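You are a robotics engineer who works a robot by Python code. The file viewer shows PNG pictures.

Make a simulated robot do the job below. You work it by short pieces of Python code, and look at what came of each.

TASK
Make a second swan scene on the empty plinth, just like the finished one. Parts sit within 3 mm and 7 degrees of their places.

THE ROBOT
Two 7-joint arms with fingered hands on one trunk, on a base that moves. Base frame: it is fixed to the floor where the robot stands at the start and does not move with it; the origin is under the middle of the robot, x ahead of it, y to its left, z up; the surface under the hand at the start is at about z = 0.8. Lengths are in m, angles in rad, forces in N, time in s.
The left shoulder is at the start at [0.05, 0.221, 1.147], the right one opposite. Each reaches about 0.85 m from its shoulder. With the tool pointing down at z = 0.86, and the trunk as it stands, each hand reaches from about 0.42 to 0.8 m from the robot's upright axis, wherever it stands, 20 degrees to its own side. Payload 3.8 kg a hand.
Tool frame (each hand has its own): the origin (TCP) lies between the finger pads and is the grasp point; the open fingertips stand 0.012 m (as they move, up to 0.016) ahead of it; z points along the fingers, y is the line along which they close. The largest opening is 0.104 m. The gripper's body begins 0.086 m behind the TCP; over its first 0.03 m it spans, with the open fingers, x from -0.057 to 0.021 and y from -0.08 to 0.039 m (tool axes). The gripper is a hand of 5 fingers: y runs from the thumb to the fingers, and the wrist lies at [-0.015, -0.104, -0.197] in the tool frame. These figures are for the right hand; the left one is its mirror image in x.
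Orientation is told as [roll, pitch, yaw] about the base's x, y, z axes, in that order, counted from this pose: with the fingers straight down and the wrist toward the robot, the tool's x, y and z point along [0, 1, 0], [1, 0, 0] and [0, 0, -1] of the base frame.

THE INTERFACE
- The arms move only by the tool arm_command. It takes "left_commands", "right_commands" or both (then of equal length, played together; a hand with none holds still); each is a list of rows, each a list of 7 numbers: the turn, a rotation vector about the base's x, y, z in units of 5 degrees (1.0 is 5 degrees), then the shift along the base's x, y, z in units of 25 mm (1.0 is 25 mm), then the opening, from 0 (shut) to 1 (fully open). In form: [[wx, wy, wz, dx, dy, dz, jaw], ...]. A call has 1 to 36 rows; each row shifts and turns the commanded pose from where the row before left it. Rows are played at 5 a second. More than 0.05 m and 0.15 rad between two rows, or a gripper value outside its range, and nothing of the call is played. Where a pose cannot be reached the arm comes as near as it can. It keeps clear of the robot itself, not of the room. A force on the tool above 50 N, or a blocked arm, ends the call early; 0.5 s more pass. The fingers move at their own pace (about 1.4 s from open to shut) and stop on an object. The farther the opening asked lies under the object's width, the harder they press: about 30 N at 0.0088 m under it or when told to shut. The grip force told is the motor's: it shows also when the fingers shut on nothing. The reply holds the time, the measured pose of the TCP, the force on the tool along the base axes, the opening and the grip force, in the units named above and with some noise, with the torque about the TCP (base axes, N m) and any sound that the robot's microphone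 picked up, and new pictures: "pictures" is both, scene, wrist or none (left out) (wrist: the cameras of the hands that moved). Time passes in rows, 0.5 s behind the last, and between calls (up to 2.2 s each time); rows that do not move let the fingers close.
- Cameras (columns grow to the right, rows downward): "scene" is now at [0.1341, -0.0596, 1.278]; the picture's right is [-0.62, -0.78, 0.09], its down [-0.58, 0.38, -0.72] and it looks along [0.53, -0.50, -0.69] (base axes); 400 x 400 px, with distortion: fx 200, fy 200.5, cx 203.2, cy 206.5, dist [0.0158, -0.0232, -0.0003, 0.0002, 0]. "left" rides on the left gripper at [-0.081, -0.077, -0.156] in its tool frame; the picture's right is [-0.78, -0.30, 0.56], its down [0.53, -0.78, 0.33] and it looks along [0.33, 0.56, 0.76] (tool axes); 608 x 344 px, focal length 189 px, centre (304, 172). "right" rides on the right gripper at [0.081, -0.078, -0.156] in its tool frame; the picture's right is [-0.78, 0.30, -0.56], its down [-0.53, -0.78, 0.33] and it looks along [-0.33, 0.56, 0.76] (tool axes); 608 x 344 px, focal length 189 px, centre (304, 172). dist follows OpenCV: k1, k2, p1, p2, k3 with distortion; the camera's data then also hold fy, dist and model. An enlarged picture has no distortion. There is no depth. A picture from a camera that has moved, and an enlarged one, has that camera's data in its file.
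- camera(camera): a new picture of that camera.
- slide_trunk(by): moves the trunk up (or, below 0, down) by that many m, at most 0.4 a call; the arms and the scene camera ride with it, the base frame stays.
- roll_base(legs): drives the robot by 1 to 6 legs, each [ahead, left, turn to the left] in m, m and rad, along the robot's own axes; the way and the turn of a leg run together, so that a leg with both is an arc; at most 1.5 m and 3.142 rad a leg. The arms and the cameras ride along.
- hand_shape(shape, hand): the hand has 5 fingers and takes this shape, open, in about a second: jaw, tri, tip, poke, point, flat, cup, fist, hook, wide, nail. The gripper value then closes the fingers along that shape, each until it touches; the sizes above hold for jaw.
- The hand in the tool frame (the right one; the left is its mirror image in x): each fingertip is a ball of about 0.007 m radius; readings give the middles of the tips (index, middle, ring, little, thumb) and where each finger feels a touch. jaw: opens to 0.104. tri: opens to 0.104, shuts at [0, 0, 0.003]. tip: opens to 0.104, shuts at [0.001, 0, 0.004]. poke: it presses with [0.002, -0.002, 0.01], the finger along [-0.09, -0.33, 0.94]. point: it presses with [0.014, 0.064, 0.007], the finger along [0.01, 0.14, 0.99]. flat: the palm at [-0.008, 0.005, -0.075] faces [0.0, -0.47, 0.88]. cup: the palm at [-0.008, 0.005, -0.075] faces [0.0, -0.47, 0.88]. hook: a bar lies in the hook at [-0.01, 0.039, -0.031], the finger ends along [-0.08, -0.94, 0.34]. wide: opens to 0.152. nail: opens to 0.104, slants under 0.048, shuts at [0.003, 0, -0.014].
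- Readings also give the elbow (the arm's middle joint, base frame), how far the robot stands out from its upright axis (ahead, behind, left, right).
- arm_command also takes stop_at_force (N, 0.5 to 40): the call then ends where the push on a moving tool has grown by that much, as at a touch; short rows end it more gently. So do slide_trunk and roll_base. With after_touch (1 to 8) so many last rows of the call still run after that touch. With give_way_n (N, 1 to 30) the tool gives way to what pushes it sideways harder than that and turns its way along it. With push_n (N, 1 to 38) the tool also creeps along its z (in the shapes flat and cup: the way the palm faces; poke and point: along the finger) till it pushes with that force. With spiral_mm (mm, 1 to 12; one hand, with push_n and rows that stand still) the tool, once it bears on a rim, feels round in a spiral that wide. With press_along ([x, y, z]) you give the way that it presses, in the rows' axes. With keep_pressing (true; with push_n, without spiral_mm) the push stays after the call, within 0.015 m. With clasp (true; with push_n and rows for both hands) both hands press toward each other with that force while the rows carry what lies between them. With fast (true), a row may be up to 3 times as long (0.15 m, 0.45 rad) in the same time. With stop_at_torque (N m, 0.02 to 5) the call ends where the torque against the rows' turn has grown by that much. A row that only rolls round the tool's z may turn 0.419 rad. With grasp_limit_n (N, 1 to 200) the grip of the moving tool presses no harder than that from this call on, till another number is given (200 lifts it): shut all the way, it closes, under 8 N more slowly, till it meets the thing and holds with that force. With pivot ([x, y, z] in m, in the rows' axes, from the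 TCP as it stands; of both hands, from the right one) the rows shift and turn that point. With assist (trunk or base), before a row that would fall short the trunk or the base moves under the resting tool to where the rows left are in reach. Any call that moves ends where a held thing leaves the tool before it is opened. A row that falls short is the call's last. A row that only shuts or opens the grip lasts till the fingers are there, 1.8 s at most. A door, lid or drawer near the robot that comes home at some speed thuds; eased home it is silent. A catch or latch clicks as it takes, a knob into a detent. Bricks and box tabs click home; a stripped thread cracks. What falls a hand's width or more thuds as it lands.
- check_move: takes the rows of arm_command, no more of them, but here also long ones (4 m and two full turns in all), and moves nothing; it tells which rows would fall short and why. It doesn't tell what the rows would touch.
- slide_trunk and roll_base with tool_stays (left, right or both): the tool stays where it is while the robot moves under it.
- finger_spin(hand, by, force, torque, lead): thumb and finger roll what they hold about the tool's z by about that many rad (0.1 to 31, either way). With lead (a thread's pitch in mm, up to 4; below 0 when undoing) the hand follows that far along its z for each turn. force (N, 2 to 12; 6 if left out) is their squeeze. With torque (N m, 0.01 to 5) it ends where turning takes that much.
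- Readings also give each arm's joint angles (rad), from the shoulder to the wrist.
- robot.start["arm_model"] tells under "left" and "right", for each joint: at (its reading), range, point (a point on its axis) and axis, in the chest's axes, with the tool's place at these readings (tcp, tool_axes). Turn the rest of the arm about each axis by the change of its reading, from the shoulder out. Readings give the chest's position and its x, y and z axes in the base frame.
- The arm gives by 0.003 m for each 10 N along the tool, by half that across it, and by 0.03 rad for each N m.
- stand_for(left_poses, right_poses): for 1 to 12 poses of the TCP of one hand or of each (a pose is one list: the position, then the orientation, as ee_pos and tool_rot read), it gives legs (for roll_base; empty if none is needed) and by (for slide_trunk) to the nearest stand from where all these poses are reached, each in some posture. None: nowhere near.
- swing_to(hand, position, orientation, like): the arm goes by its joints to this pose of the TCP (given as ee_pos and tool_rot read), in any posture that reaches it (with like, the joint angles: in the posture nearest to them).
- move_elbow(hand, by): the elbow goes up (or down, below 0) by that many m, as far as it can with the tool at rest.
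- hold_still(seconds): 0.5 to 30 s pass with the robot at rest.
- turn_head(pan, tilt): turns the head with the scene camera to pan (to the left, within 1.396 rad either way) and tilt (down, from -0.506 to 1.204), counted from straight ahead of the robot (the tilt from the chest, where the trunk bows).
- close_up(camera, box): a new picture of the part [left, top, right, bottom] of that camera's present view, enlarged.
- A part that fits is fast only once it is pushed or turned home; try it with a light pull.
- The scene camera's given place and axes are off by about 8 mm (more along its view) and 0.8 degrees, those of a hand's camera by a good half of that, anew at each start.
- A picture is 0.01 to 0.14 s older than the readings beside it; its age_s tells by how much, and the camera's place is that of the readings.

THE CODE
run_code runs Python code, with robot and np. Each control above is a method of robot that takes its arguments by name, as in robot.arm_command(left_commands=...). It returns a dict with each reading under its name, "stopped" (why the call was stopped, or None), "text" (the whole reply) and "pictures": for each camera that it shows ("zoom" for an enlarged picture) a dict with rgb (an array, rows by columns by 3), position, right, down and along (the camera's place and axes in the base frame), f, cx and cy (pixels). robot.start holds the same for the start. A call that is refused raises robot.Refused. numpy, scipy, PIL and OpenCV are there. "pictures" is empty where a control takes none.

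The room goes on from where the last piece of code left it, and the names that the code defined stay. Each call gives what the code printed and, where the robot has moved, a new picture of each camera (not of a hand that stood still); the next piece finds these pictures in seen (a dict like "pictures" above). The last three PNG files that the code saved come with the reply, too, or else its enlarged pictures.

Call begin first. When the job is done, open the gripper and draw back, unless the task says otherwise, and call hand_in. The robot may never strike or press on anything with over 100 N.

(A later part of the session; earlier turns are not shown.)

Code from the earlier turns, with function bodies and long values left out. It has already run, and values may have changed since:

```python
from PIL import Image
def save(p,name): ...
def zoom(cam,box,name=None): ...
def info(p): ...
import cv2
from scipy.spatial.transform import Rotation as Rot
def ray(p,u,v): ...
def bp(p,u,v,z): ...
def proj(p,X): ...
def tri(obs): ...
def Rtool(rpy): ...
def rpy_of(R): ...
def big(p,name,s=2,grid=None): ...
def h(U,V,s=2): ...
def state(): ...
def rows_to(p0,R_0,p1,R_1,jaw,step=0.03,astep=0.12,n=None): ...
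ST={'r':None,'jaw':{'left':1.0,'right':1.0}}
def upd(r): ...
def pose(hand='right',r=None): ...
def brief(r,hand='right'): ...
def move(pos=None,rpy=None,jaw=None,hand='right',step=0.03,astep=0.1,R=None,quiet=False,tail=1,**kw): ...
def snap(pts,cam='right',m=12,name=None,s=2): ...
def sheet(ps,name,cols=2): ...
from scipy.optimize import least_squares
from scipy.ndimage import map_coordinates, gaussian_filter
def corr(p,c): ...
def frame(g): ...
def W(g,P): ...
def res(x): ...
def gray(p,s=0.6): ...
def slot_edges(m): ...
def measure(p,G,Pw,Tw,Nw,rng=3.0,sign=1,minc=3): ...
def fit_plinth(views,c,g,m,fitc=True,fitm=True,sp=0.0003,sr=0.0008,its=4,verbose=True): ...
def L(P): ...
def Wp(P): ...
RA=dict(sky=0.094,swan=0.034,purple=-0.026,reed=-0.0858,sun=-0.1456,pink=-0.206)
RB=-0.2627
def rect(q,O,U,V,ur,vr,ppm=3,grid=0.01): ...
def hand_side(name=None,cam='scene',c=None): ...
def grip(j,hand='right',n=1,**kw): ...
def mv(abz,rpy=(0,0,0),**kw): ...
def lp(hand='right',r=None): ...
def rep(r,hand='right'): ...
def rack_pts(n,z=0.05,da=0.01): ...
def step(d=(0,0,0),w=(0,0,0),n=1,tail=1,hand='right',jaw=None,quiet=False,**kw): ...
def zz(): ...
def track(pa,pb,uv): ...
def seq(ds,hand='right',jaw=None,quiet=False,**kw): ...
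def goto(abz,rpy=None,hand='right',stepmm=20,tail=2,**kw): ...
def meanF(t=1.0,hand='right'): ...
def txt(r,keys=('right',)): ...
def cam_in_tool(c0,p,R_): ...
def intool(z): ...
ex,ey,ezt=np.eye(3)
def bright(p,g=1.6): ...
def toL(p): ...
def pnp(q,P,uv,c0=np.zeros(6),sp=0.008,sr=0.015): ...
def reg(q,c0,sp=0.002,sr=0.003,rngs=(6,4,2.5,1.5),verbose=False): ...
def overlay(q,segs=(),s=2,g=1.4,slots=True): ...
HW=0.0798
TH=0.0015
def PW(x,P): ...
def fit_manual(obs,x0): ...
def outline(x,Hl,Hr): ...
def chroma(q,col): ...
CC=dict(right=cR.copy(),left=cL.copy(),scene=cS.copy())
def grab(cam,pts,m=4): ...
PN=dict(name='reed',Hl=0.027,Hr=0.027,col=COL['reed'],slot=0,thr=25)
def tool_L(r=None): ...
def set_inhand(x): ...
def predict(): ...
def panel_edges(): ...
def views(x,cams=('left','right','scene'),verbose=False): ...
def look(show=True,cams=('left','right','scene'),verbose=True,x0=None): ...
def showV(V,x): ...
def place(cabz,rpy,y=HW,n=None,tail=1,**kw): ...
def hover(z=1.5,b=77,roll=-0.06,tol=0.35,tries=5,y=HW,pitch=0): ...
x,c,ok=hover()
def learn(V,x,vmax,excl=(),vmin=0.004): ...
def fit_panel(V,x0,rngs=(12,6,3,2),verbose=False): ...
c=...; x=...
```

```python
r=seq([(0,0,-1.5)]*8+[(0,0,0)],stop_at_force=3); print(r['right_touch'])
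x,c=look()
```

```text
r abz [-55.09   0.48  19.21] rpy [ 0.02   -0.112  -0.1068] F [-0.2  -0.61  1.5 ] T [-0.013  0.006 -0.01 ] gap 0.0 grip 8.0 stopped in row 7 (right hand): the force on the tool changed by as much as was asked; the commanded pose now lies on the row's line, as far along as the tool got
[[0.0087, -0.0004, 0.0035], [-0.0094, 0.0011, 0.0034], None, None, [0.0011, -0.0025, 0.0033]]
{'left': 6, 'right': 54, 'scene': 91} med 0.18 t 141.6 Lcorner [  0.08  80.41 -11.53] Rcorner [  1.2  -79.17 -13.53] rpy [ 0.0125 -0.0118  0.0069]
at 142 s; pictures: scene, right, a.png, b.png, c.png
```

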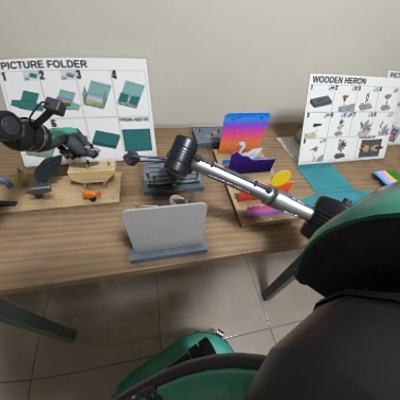

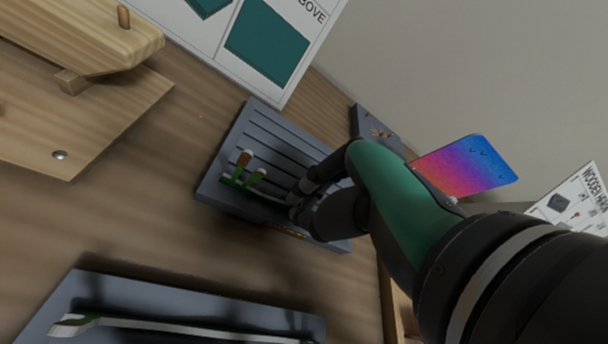

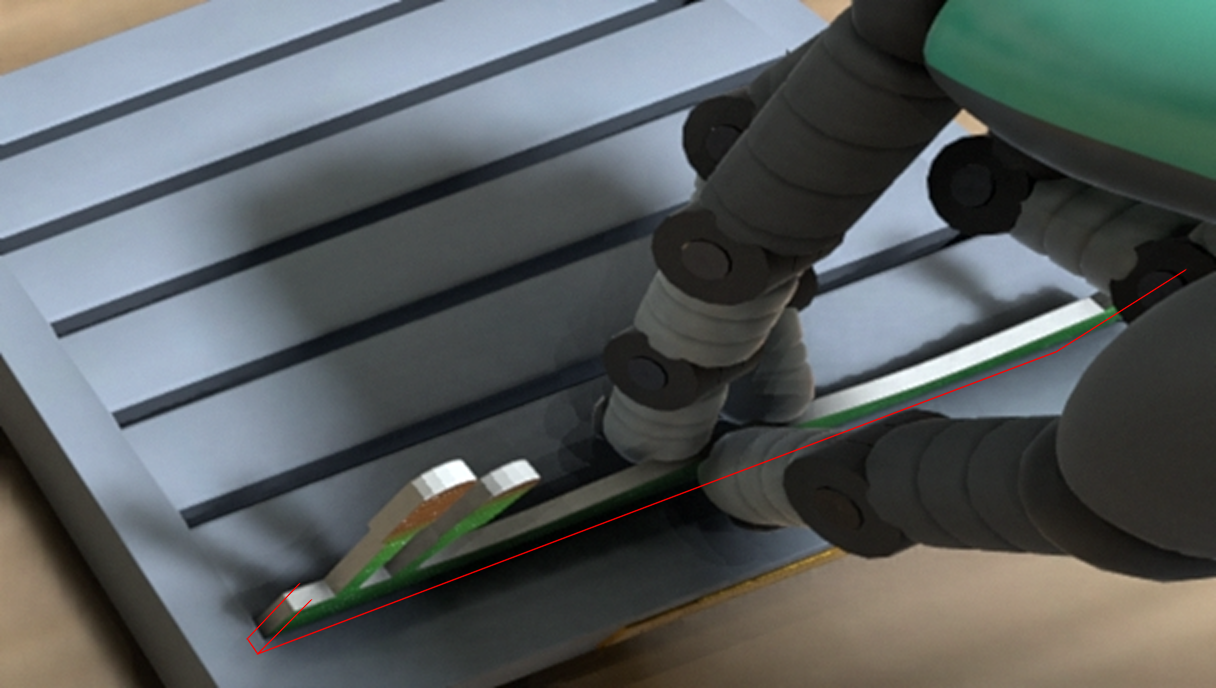

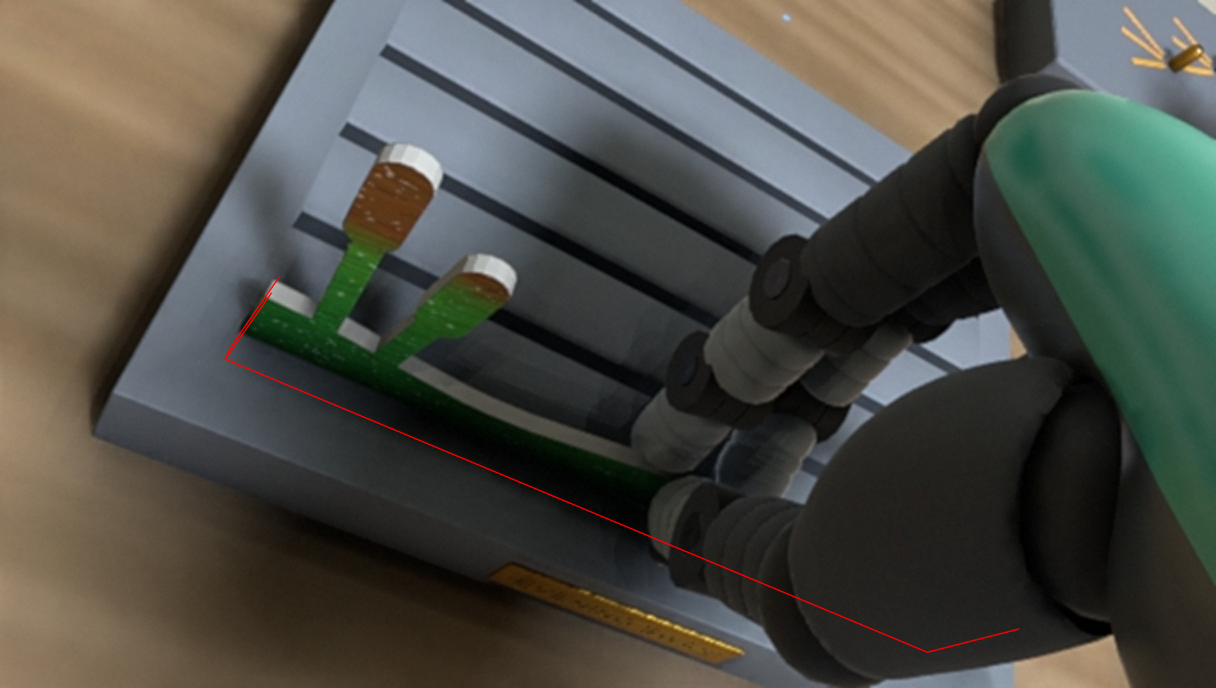

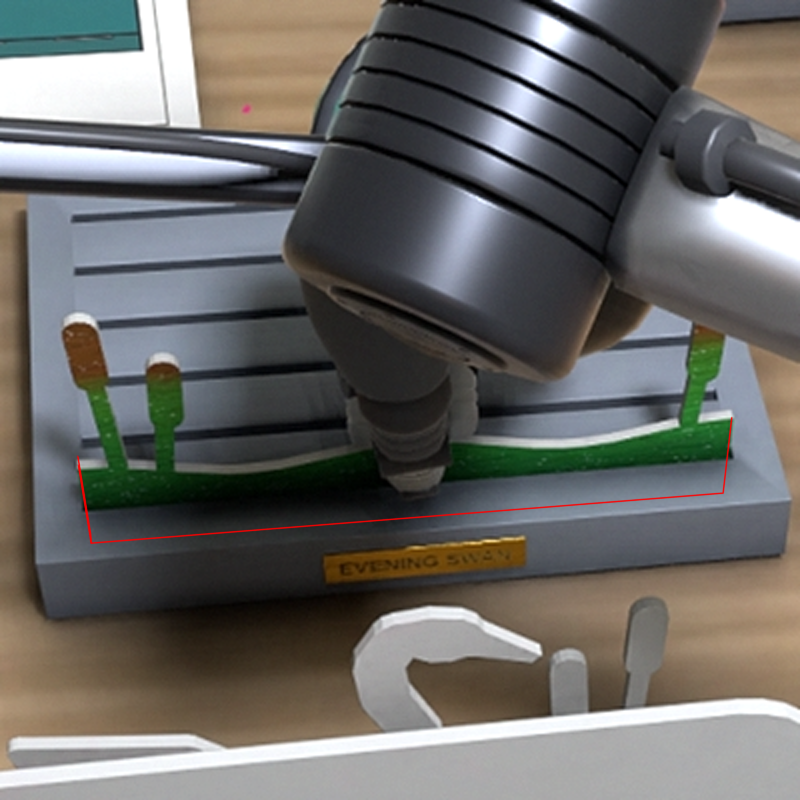

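```python
xs=PN['x'].copy()
r=grip(0.13,n=3); rep(r); print(r['right_touch'])
r=seq([(0,0,5)]*5+[(0,0,0)],stop_at_force=4)
x,c=look(x0=xs)
```

```text
r abz [-54.72   0.62  19.11] rpy [ 0.02   -0.112  -0.1068] F [ 0.74 -0.58  0.  ] T [-0.033  0.031 -0.02 ] gap 0.0136 grip 0.1 
Traceback (most recent call last):
  File "code40", line 3, in <module>
    r=grip(0.13,n=3); rep(r); print(r['right_touch'])
                                    ~^^^^^^^^^^^^^^^
KeyError: 'right_touch'
at 143 s; pictures: scene, right
```

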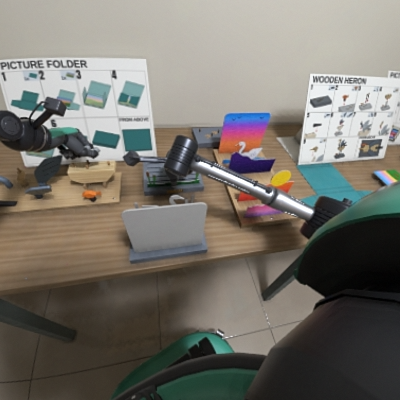

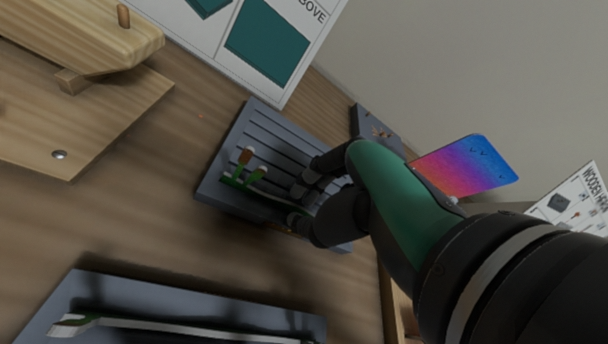

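```python
r=seq([(0,0,5)]*5+[(0,0,0)],stop_at_force=4)
x,c=look(x0=xs)
```

```text
r abz [-55.74  -0.08  42.21] rpy [ 0.02   -0.112  -0.1068] F [ 0.69  0.15 -0.6 ] T [-0.02   0.025 -0.02 ] gap 0.0136 grip 0.1 
{'left': 7, 'right': 52, 'scene': 91} med 0.19 t 144.8 Lcorner [ -0.2   80.38 -11.14] Rcorner [  0.63 -79.21 -12.95] rpy [0.0113 0.0313 0.0055]
at 145 s; pictures: scene, right, a.png, b.png, c.png
```

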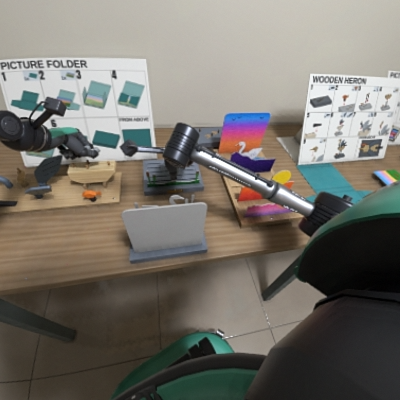

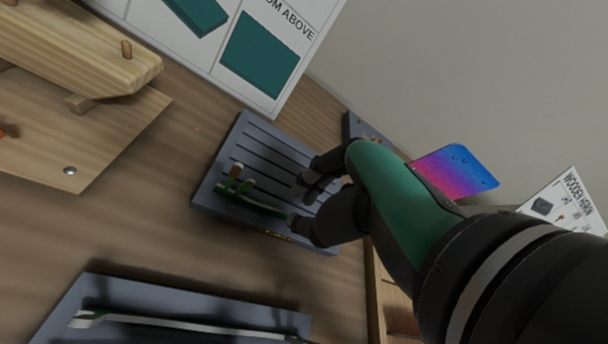

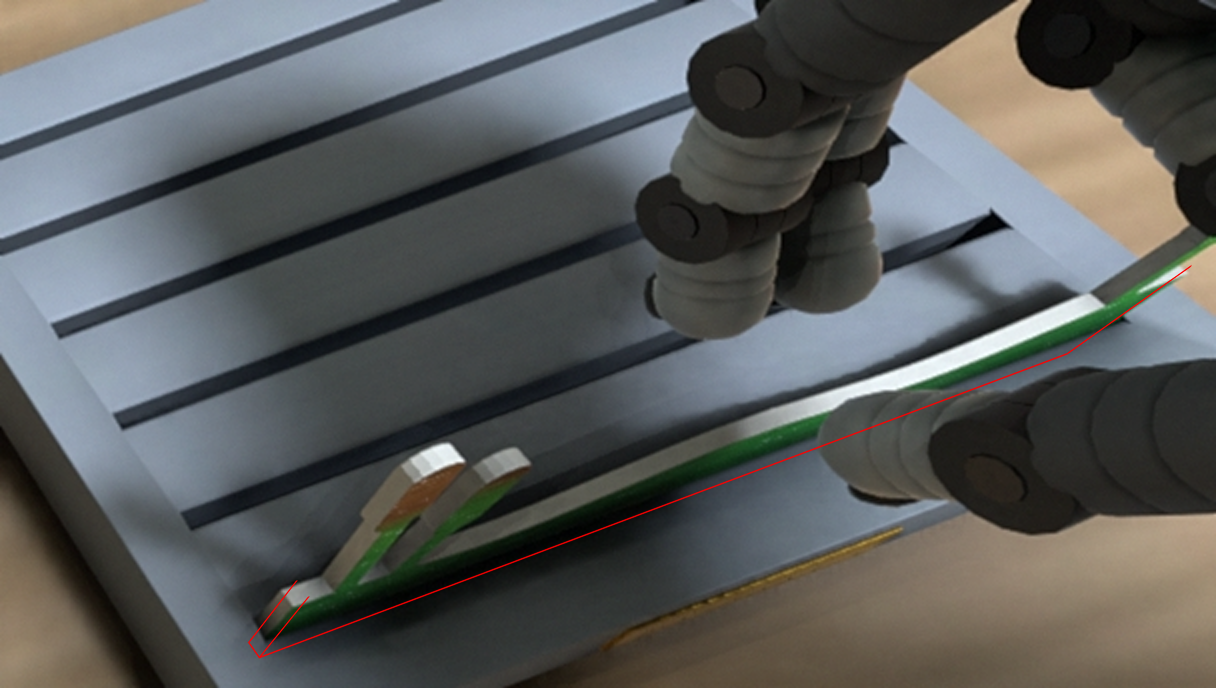

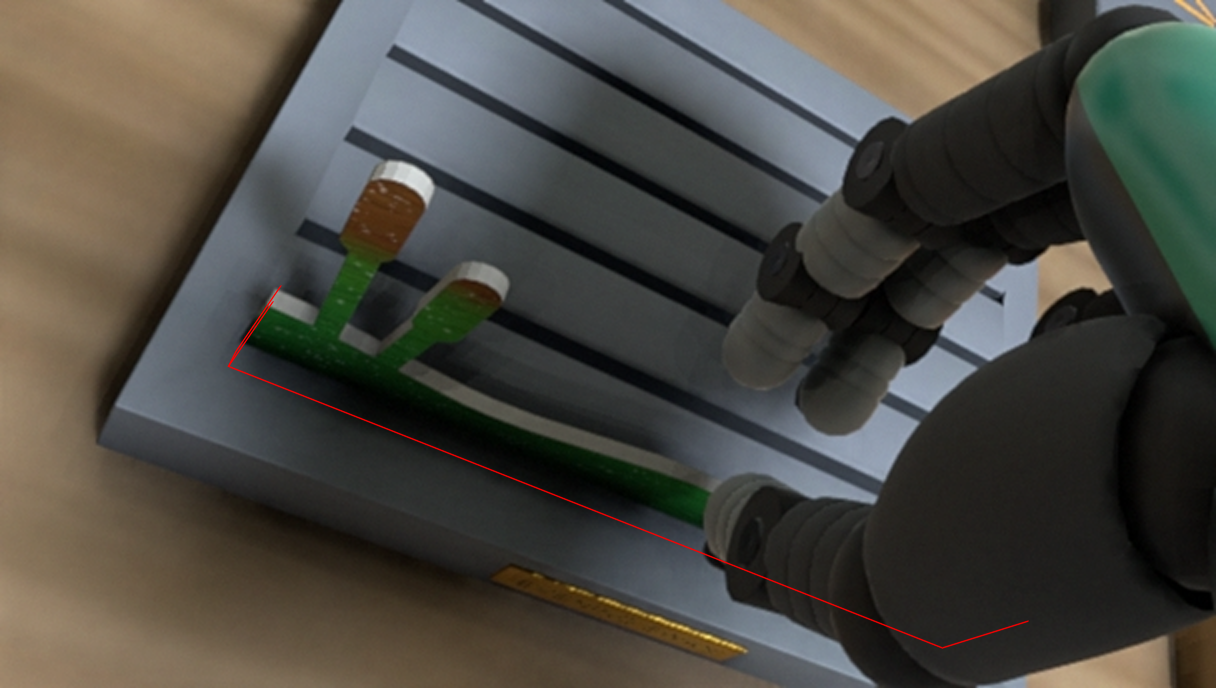

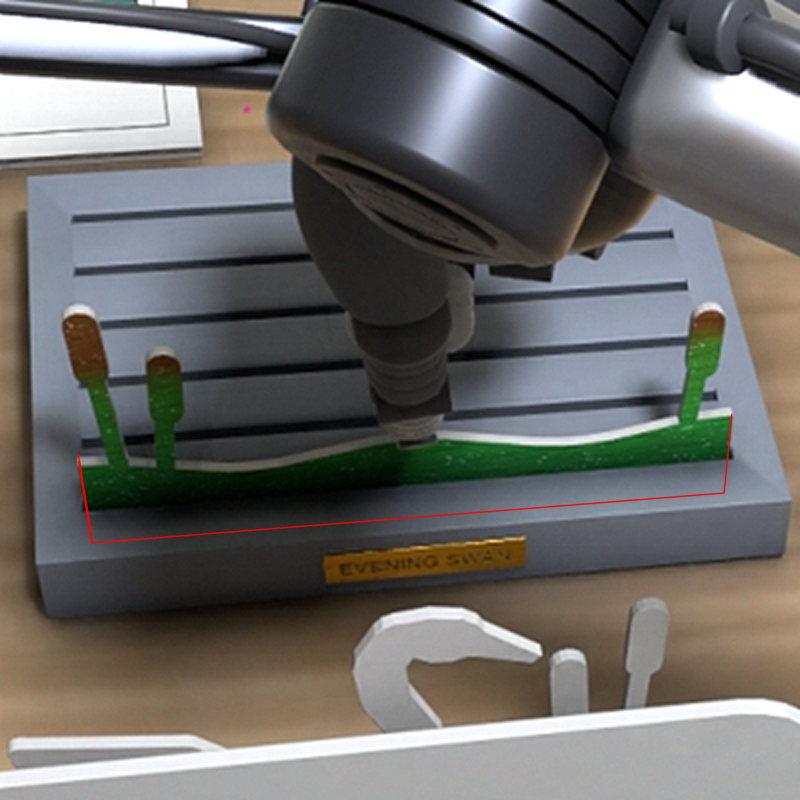

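```python
def regcam(cam,verbose=False):
    pts=np.array([[a,b,0] for a in(-0.06,0.06) for b in(-0.085,0.085)])
    q=grab(cam,pts); return reg(q,CC[cam],rngs=(3,2,1.5) if cam=='scene' else (5,3,2,1.5),sp=0.0012,sr=0.002,verbose=verbose)
cl_,cr_=regcam('left',True),regcam('right',True)
fl=corr(toL(zoom('left',[415,275,535,344])),cl_); fr=corr(toL(zoom('right',[35,262,175,344])),cr_)
Image.fromarray(overlay(fl,g=1.8,slots=False)).save('a.png'); Image.fromarray(overlay(fr,g=2,slots=False)).save('b.png')
V=PN['V']
print('new TL front',tri([(V['left'],*h(300,604)),(V['right'],*h(268,303)),(V['scene'],*h(78,467))]))
print('new TL back',tri([(V['left'],*h(283,590)),(V['right'],*h(276,289))]))
print('reed top',tri([(V['left'],*h(437,460)),(V['right'],*h(402,172))]))
```

```text
reg n 170 med 0.201 dc [ 1.9 -0.6 -0.2  1.   1.1  1. ]
reg n 111 med 0.102 dc [-0.4  1.1 -1.   0.6 -1.4  1.8]
new TL front (array([-0.0558,  0.0805,  0.0136]), array([0.0004, 0.0003, 0.0002]))
new TL back (array([-0.0522,  0.0805,  0.0116]), array([0.0005, 0.0005]))
reed top (array([-0.0543,  0.0756,  0.0598]), array([0.0005, 0.0005]))
at 145 s; pictures: a.png, b.png
```

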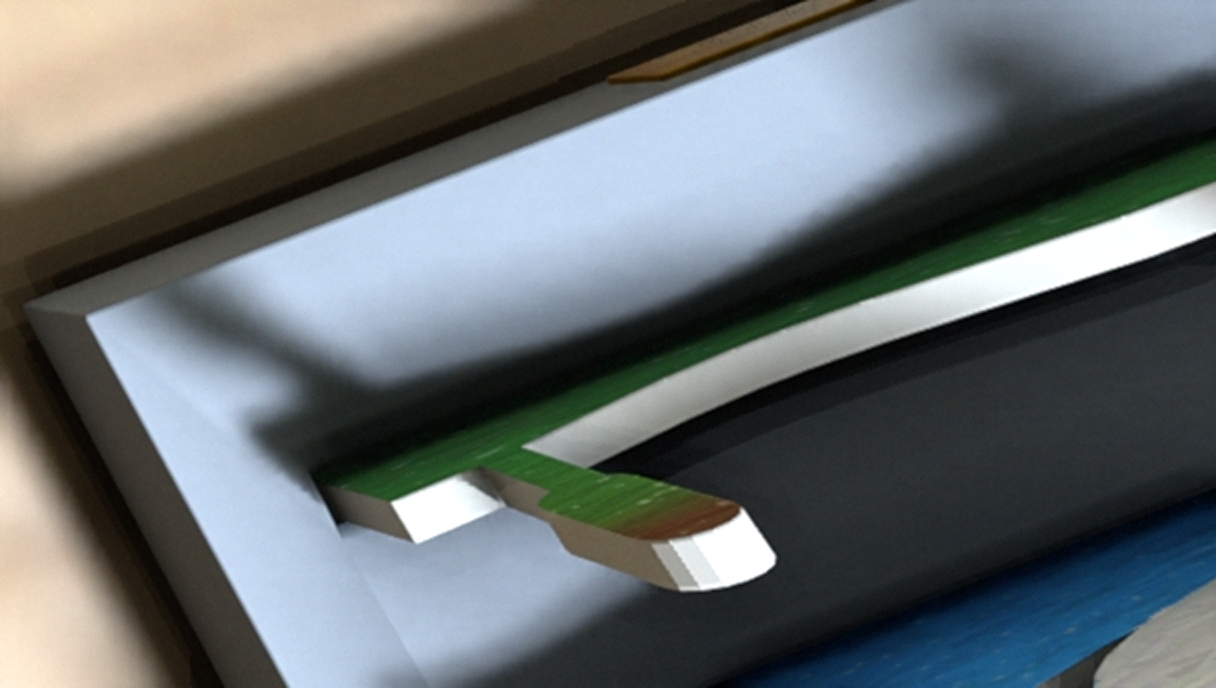

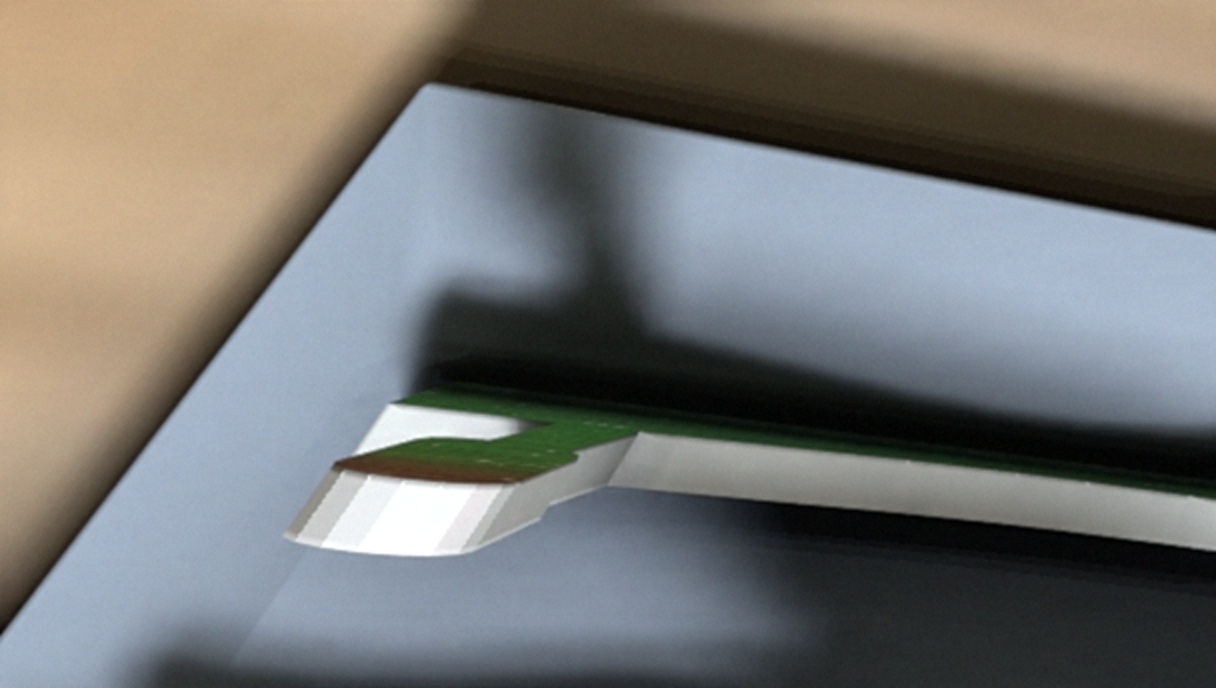

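```python
print('fin plinth corner',tri([(fl,*h(87,316)),(fr,*h(428,84))]))
print('fin strip corner',tri([(fl,*h(391,501)),(fr,*h(391,404))]))
print('fin strip at reed',tri([(fl,*h(523,447)),(fr,*h(639,432))]))
a1=corr(toL(zoom('left',[405,190,475,235])),cl_); a2=corr(toL(zoom('right',[180,150,270,215])),cr_)
Image.fromarray(overlay(a1,g=2,slots=False)).save('a.png'); Image.fromarray(overlay(a2,g=2,slots=False)).save('b.png')
```

```text
fin plinth corner (array([-0.1406,  0.1273,  0.    ]), array([0.0001, 0.0001]))
fin strip corner (array([-0.158 ,  0.115 ,  0.0138]), array([0., 0.]))
fin strip at reed (array([-0.158 ,  0.1015,  0.0129]), array([0.0001, 0.0001]))
at 145 s; pictures: a.png, b.png
```

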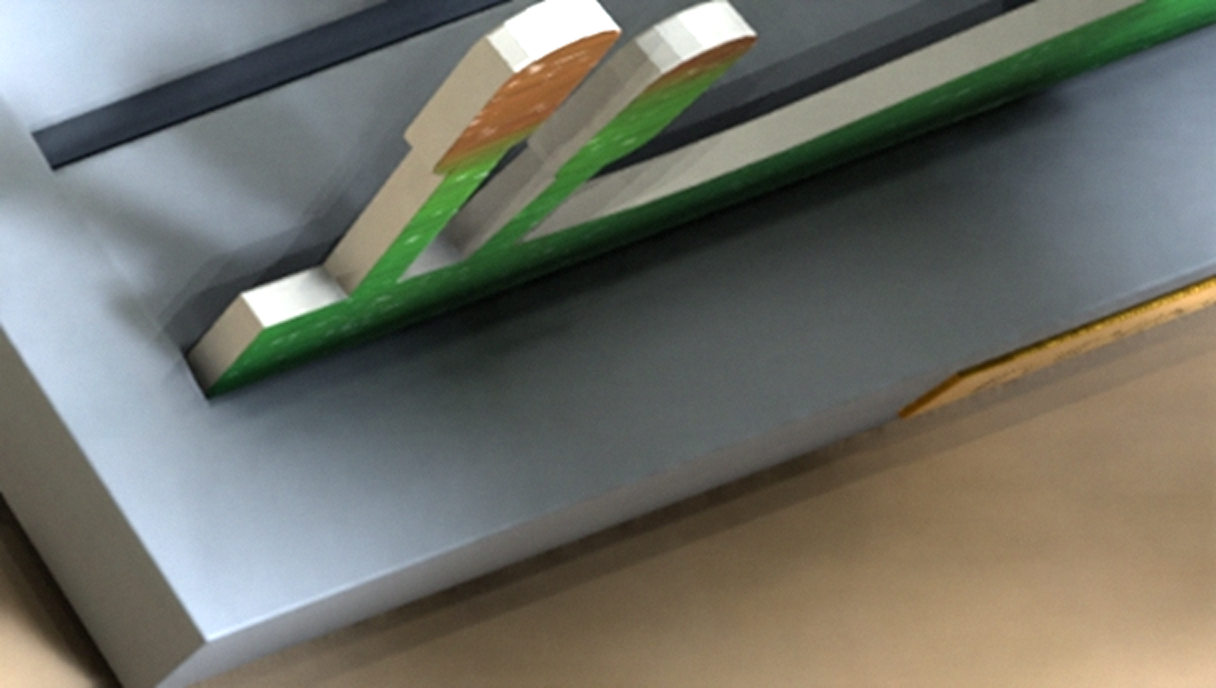

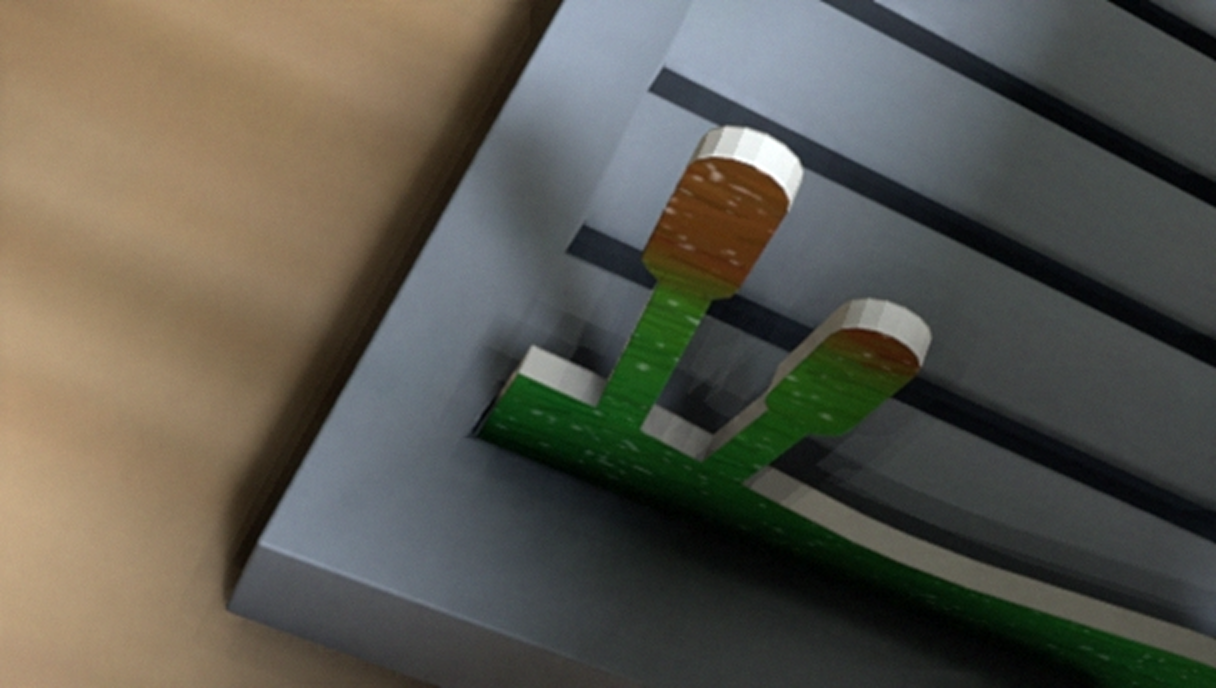

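```python
def hover_rack(n,u,ztip):
    a=RA[n]*1000+1.7; b=RB*1000-u; z=ztip+6.4
    p,_=lp()
    goto((p[0]*1000,p[1]*1000,max(p[2]*1000,PN.get('safe',150))),(0,0,0),stepmm=25,tail=0,stop_at_force=None) if False else None
    return a,b,z
goto((-55,0,150),(0,0,0),stepmm=25,tail=0)
grip(0.15)
a_,b_,z_=RA['pink']*1000+1.7,RB*1000,37+6.4
goto((a_,b_,150),(0,0,0.002),stepmm=30)
goto((a_,b_,72),(0,0,0.002),stepmm=20)
goto((a_,b_,z_),(0,0,0.002),stepmm=8,stop_at_force=3); txt(ST['r'])
def tool_view(ztop,name='a.png',box=(190,150,350,290)):
    a=zoom('right',box); qt=intool(a); qt['position']=qt['position']+np.array([0,0,-0.004])
    i1=rect(qt,[0,0,ztop],-ex,ey,(-0.10,0.04),(-0.025,0.025),ppm=8,grid=0.005)
    i2=rect(qt,[0,-0.0015,0],-ex,-ezt,(-0.10,0.04),(-0.035,0.025),ppm=8,grid=0.005)
    Image.fromarray(np.clip(np.vstack([i1,i2])*1.2,0,255).astype(np.uint8)).save(name)
tool_view(-0.006)
```

```text
r abz [-54.68   0.52 153.01] rpy [-0.002  -0.002   0.0022] F [-0.02  0.63  0.  ] T [-0.033  0.031  0.03 ] gap 0.0136 grip 0.0 
r abz [-203.48 -261.63  150.21] rpy [-0.006   0.004   0.0032] F [-0.47 -0.17  0.  ] T [ 0.013 -0.006  0.01 ] gap 0.0151 grip 0.0 
r abz [-205.24 -264.4    73.61] rpy [0.004  0.003  0.0012] F [-0.53 -0.3  -0.8 ] T [0. 0. 0.] gap 0.0151 grip 0.0 
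r abz [-204.18 -261.46   41.01] rpy [ 0.001  -0.005   0.0022] F [ 0.54 -0.02  1.2 ] T [-0.001  0.032 -0.01 ] gap 0.0151 grip 0.0 
time_s: 153.7
right_ee_pos: [0.3101, -0.4362, 0.8599]
right_tool_rot: [0.001, -0.005, -0.348]
right_wrist_force: [0.5, -0.2, 1.2]
right_mean force: [-0.18, 0.15, -0.16]
right_wrist_torque: [0.01, 0.03, -0.01]
right_finger_gap: 0.0151
right_grip_force: 0.0
right_shape: tri
right_fingertips: [[0.009, 0.0145, 0.004], [-0.0089, 0.0152, 0.0043], [-0.0252, -0.0067, -0.0561], [-0.0354, -0.0086, -0.0616], [-0.0002, -0.0162, 0.0031]]
right_joint angles: [-0.503, 0.396, 0.812, 2.464, 0.686, -1.405, 0.194]
right_elbow: [-0.0903, -0.3546, 0.9292]
right joints allow a turn about the tool's z of: [0.175, -3.84]
at 154 s; pictures: scene, right, a.png
```

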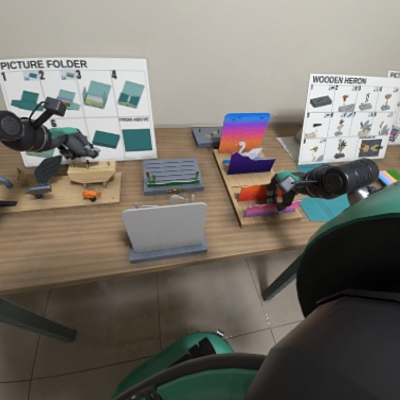

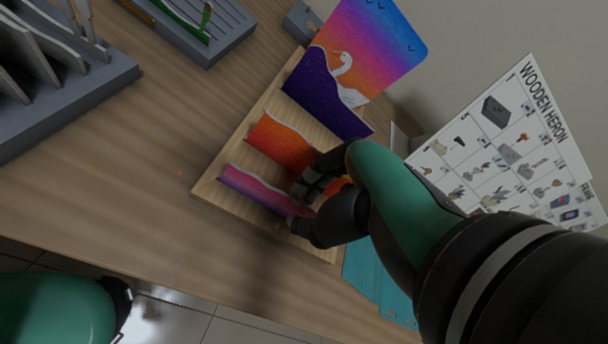

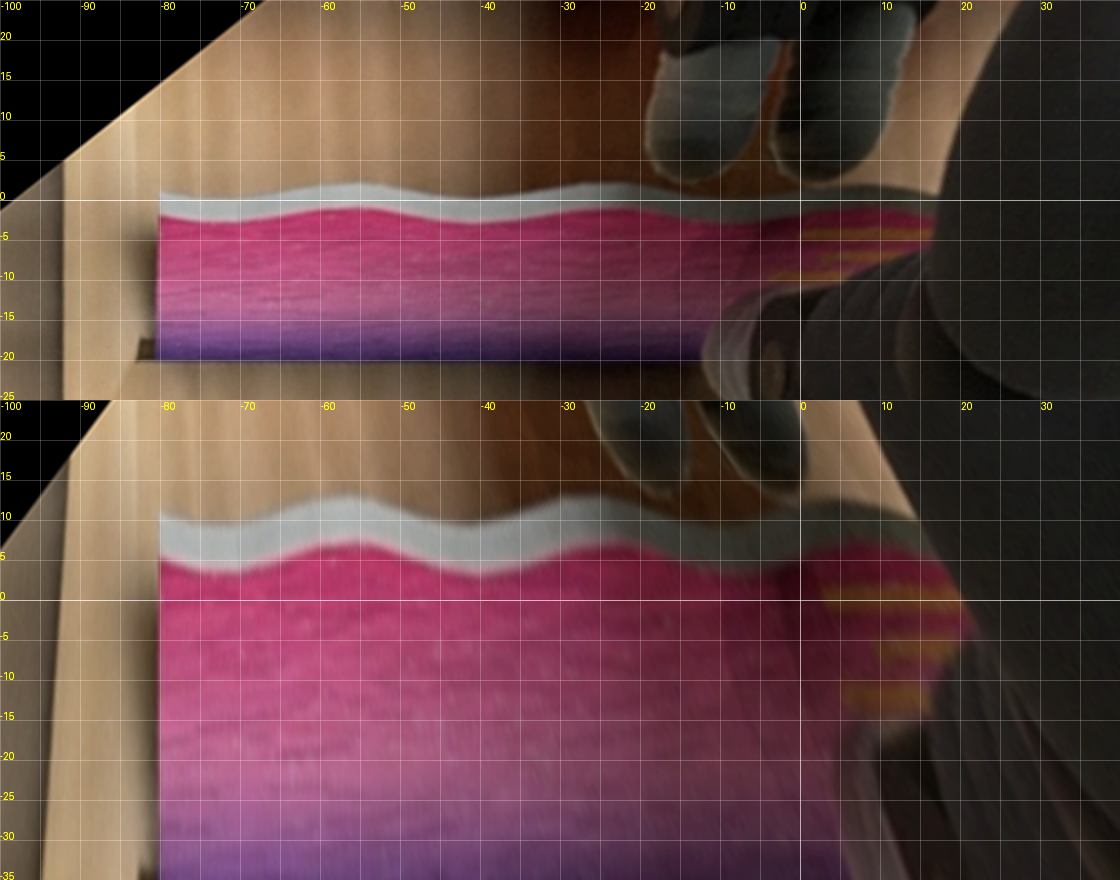

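```python
r=grip(0.0,n=2,grasp_limit_n=9); rep(r); print(r.get('right_touch'))
BOX2=[195,140,345,260]
z1_=zoom('right',BOX2)
r=seq([(0,0,3)]*7+[(0,0,0)],stop_at_force=8); print(r.get('right_touch'))
z2_=zoom('right',BOX2)
r=seq([(0,0,10)]*2+[(0,0,0)]*2); print(r.get('right_touch'))
z3_=zoom('right',BOX2)
Image.fromarray(np.vstack([bright(z,1.3) for z in (z1_,z2_,z3_)])).save('a.png')
```

```text
r abz [-204.24 -261.59   40.81] rpy [ 0.001  -0.005   0.0022] F [-0.19 -0.07  0.1 ] T [-0.005 -0.044  0.   ] gap 0.0 grip 9.0 
[[0.0088, 0.0014, 0.0045], [-0.0097, 0.0027, 0.0043], None, None, [0.0003, -0.0003, 0.0026]]
r abz [-204.03 -262.47   62.41] rpy [ 0.001  -0.005   0.0022] F [-1.05 -0.92 -0.6 ] T [-0.062 -0.033  0.01 ] gap 0.0 grip 8.8 
[[0.0091, 0.0019, 0.0033], [-0.0094, 0.0021, 0.004], None, None, [0.0, -0.0011, 0.0026]]
r abz [-203.8  -263.66   84.41] rpy [ 0.001  -0.005   0.0022] F [-0.42 -0.9  -0.4 ] T [ 0.003 -0.009 -0.03 ] gap 0.0 grip 9.3 
[[0.0087, 0.0021, 0.0027], [-0.0093, 0.0023, 0.0042], None, None, [-0.0004, -0.0015, 0.0034]]
at 158 s; pictures: scene, right, a.png
```

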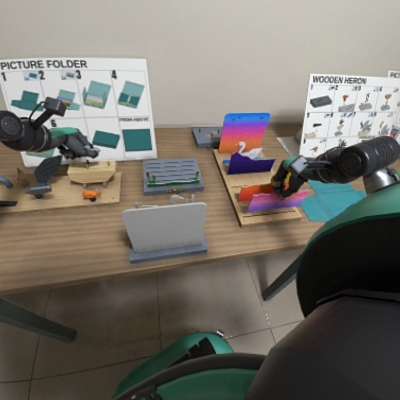

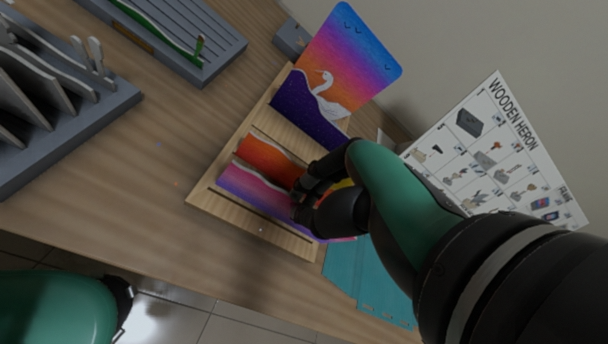

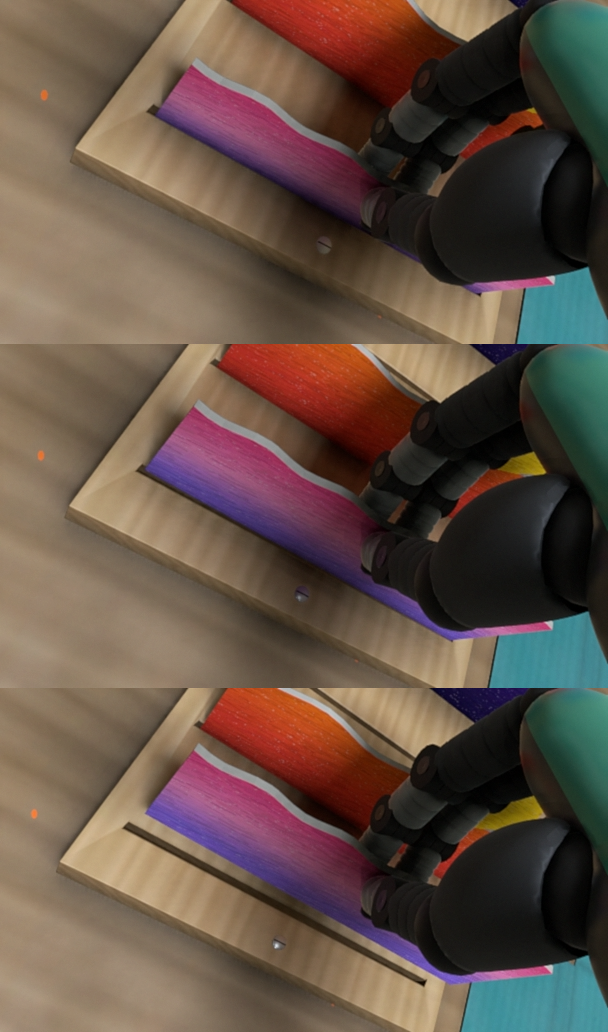

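```python
goto((-204,-262,190),(0,0,0.002),stepmm=25,tail=0)
goto((-11,0,175),(0,0,0.002),stepmm=25,tail=0)
goto((-11,0,85),(0,0,0.002),stepmm=15,stop_at_force=4)
seq([(10,0,0)]*2,hand='left')
PN=dict(name='pink',Hl=0.061,Hr=0.061,col=(0.5,-1,0.5),slot=2,thr=18)
p,_=tool_L(); x0=np.r_[p+[0,0,-0.0565],0,0,0]
x,c=look(x0=x0)
x,c=look()
```

```text
r abz [-204.91 -261.51  188.71] rpy [0.003  0.003  0.0032] F [-0.6  -0.11  0.3 ] T [ 0.003 -0.009 -0.03 ] gap 0.0 grip 9.0 
r abz [-11.57   3.17 173.51] rpy [-0.004  -0.001   0.0012] F [ 0.61  0.97 -0.5 ] T [-0.026  0.012 -0.02 ] gap 0.0 grip 9.4 
r abz [-7.88 -1.97 83.71] rpy [-0.004  -0.003   0.0012] F [ 0.95  0.03 -0.7 ] T [ 0.02  -0.025  0.   ] gap 0.0 grip 9.1 
l abz [  4.31 211.25  74.11] rpy [-0.45   -0.002  -0.0008] F [0.63 0.02 0.8 ] T [ 0.    0.   -0.03] gap 0.0001 grip 0.1 
{'left': 66, 'right': 78, 'scene': 75} med 0.3 t 167.7 Lcorner [ 0.16 78.07 23.86] Rcorner [  2.49 -81.52  23.54] rpy [0.002  0.0172 0.0146]
{'left': 67, 'right': 78, 'scene': 75} med 0.27 t 167.7 Lcorner [ 0.16 78.04 23.89] Rcorner [  2.52 -81.54  23.49] rpy [0.0025 0.017  0.0148]
at 168 s; pictures: scene, right, left, a.png, b.png, c.png
```

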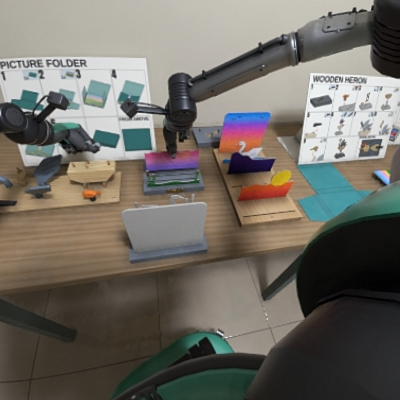

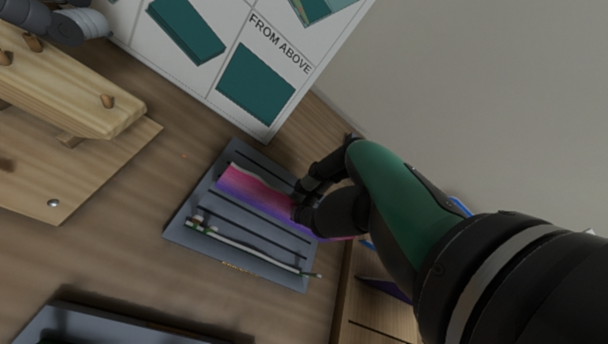

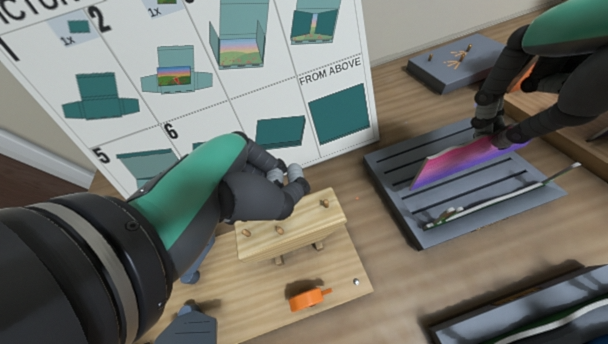

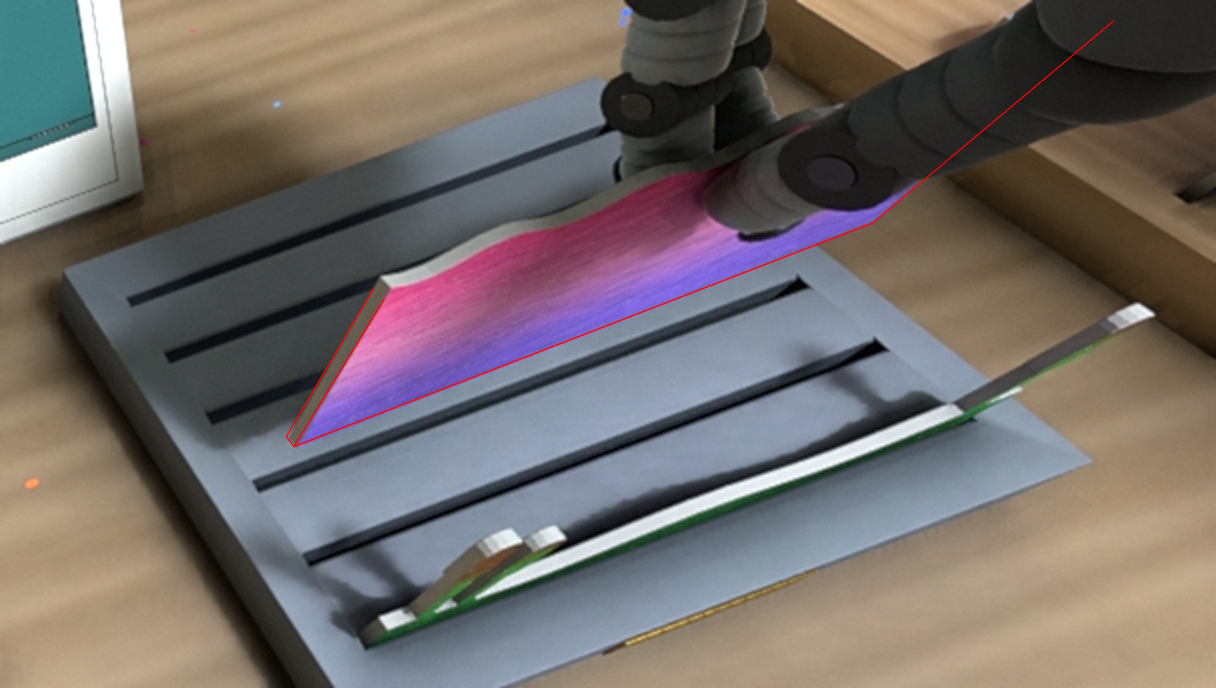

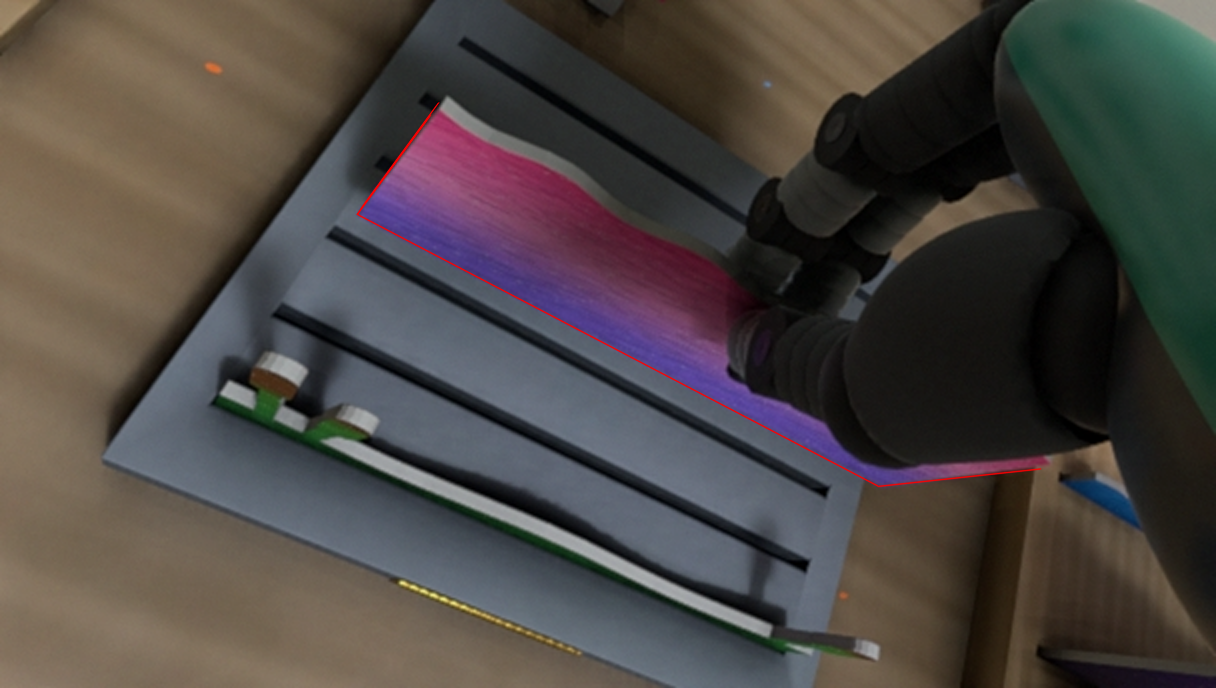

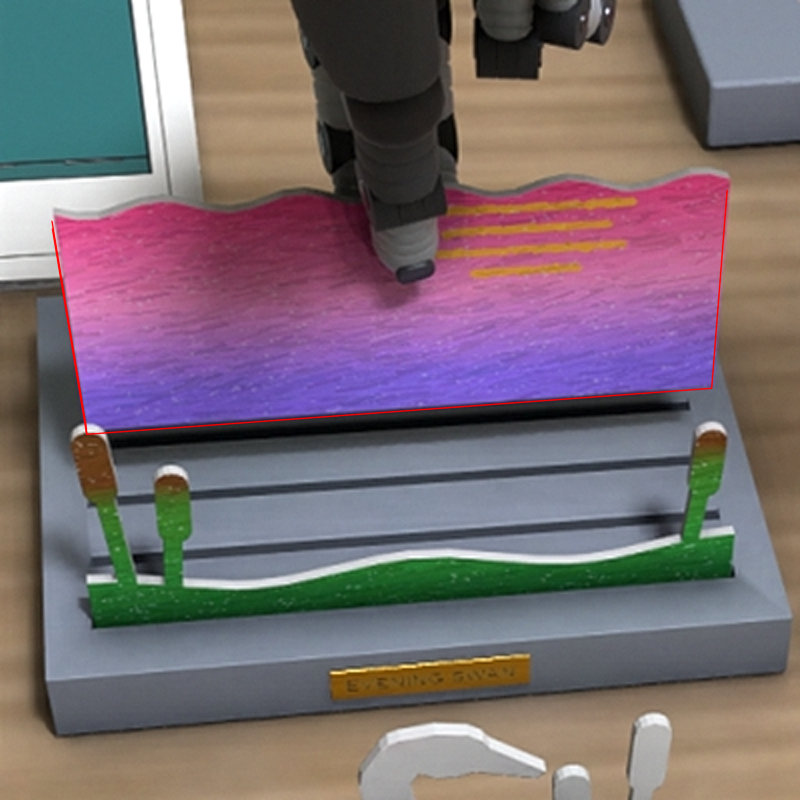

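```python
learn(PN['V'],PN['x'],0.075,excl=[(-0.025,0.022)],vmin=0.052)
place((0,77,7),(-0.06,0,0),quiet=True); x,c=look(show=False)
x,c,ok=hover(z=1.8,tol=0.3,tries=6)
if ok:
    seq([(0,0,-2.2)]*2+[(0,0,0)],stop_at_force=3)
    x,c=look()
else: showV(PN['V'],x)
```

```text
{'right': 23, 'scene': 66}
{'left': 57, 'right': 101, 'scene': 135} med 0.27 t 168.8 Lcorner [-1.88 77.55  7.79] Rcorner [ -1.16 -81.84  16.02] rpy [-0.0515  0.0071  0.0041]
{'left': 57, 'right': 101, 'scene': 132} med 0.2 t 169.6 Lcorner [-0.75 77.2   1.87] Rcorner [ -1.4  -82.1   11.76] rpy [-0.062   0.001  -0.0041]
{'left': 56, 'right': 101, 'scene': 129} med 0.19 t 170.0 Lcorner [-0.16 76.35  1.62] Rcorner [  0.11 -83.01  10.43] rpy [-0.0553  0.      0.0017]
r abz [-9.97  0.24 64.41] rpy [-0.071  -0.029  -0.0108] F [0.95 0.03 0.7 ] T [0.006 0.013 0.   ] gap 0.0 grip 9.3 
{'left': 39, 'right': 83, 'scene': 114} med 0.16 t 170.8 Lcorner [ 0.73 76.25 -1.99] Rcorner [  0.73 -83.09   7.03] rpy [-0.0565 -0.0022  0.0001]
at 171 s; pictures: scene, right, a.png, b.png, c.png
```

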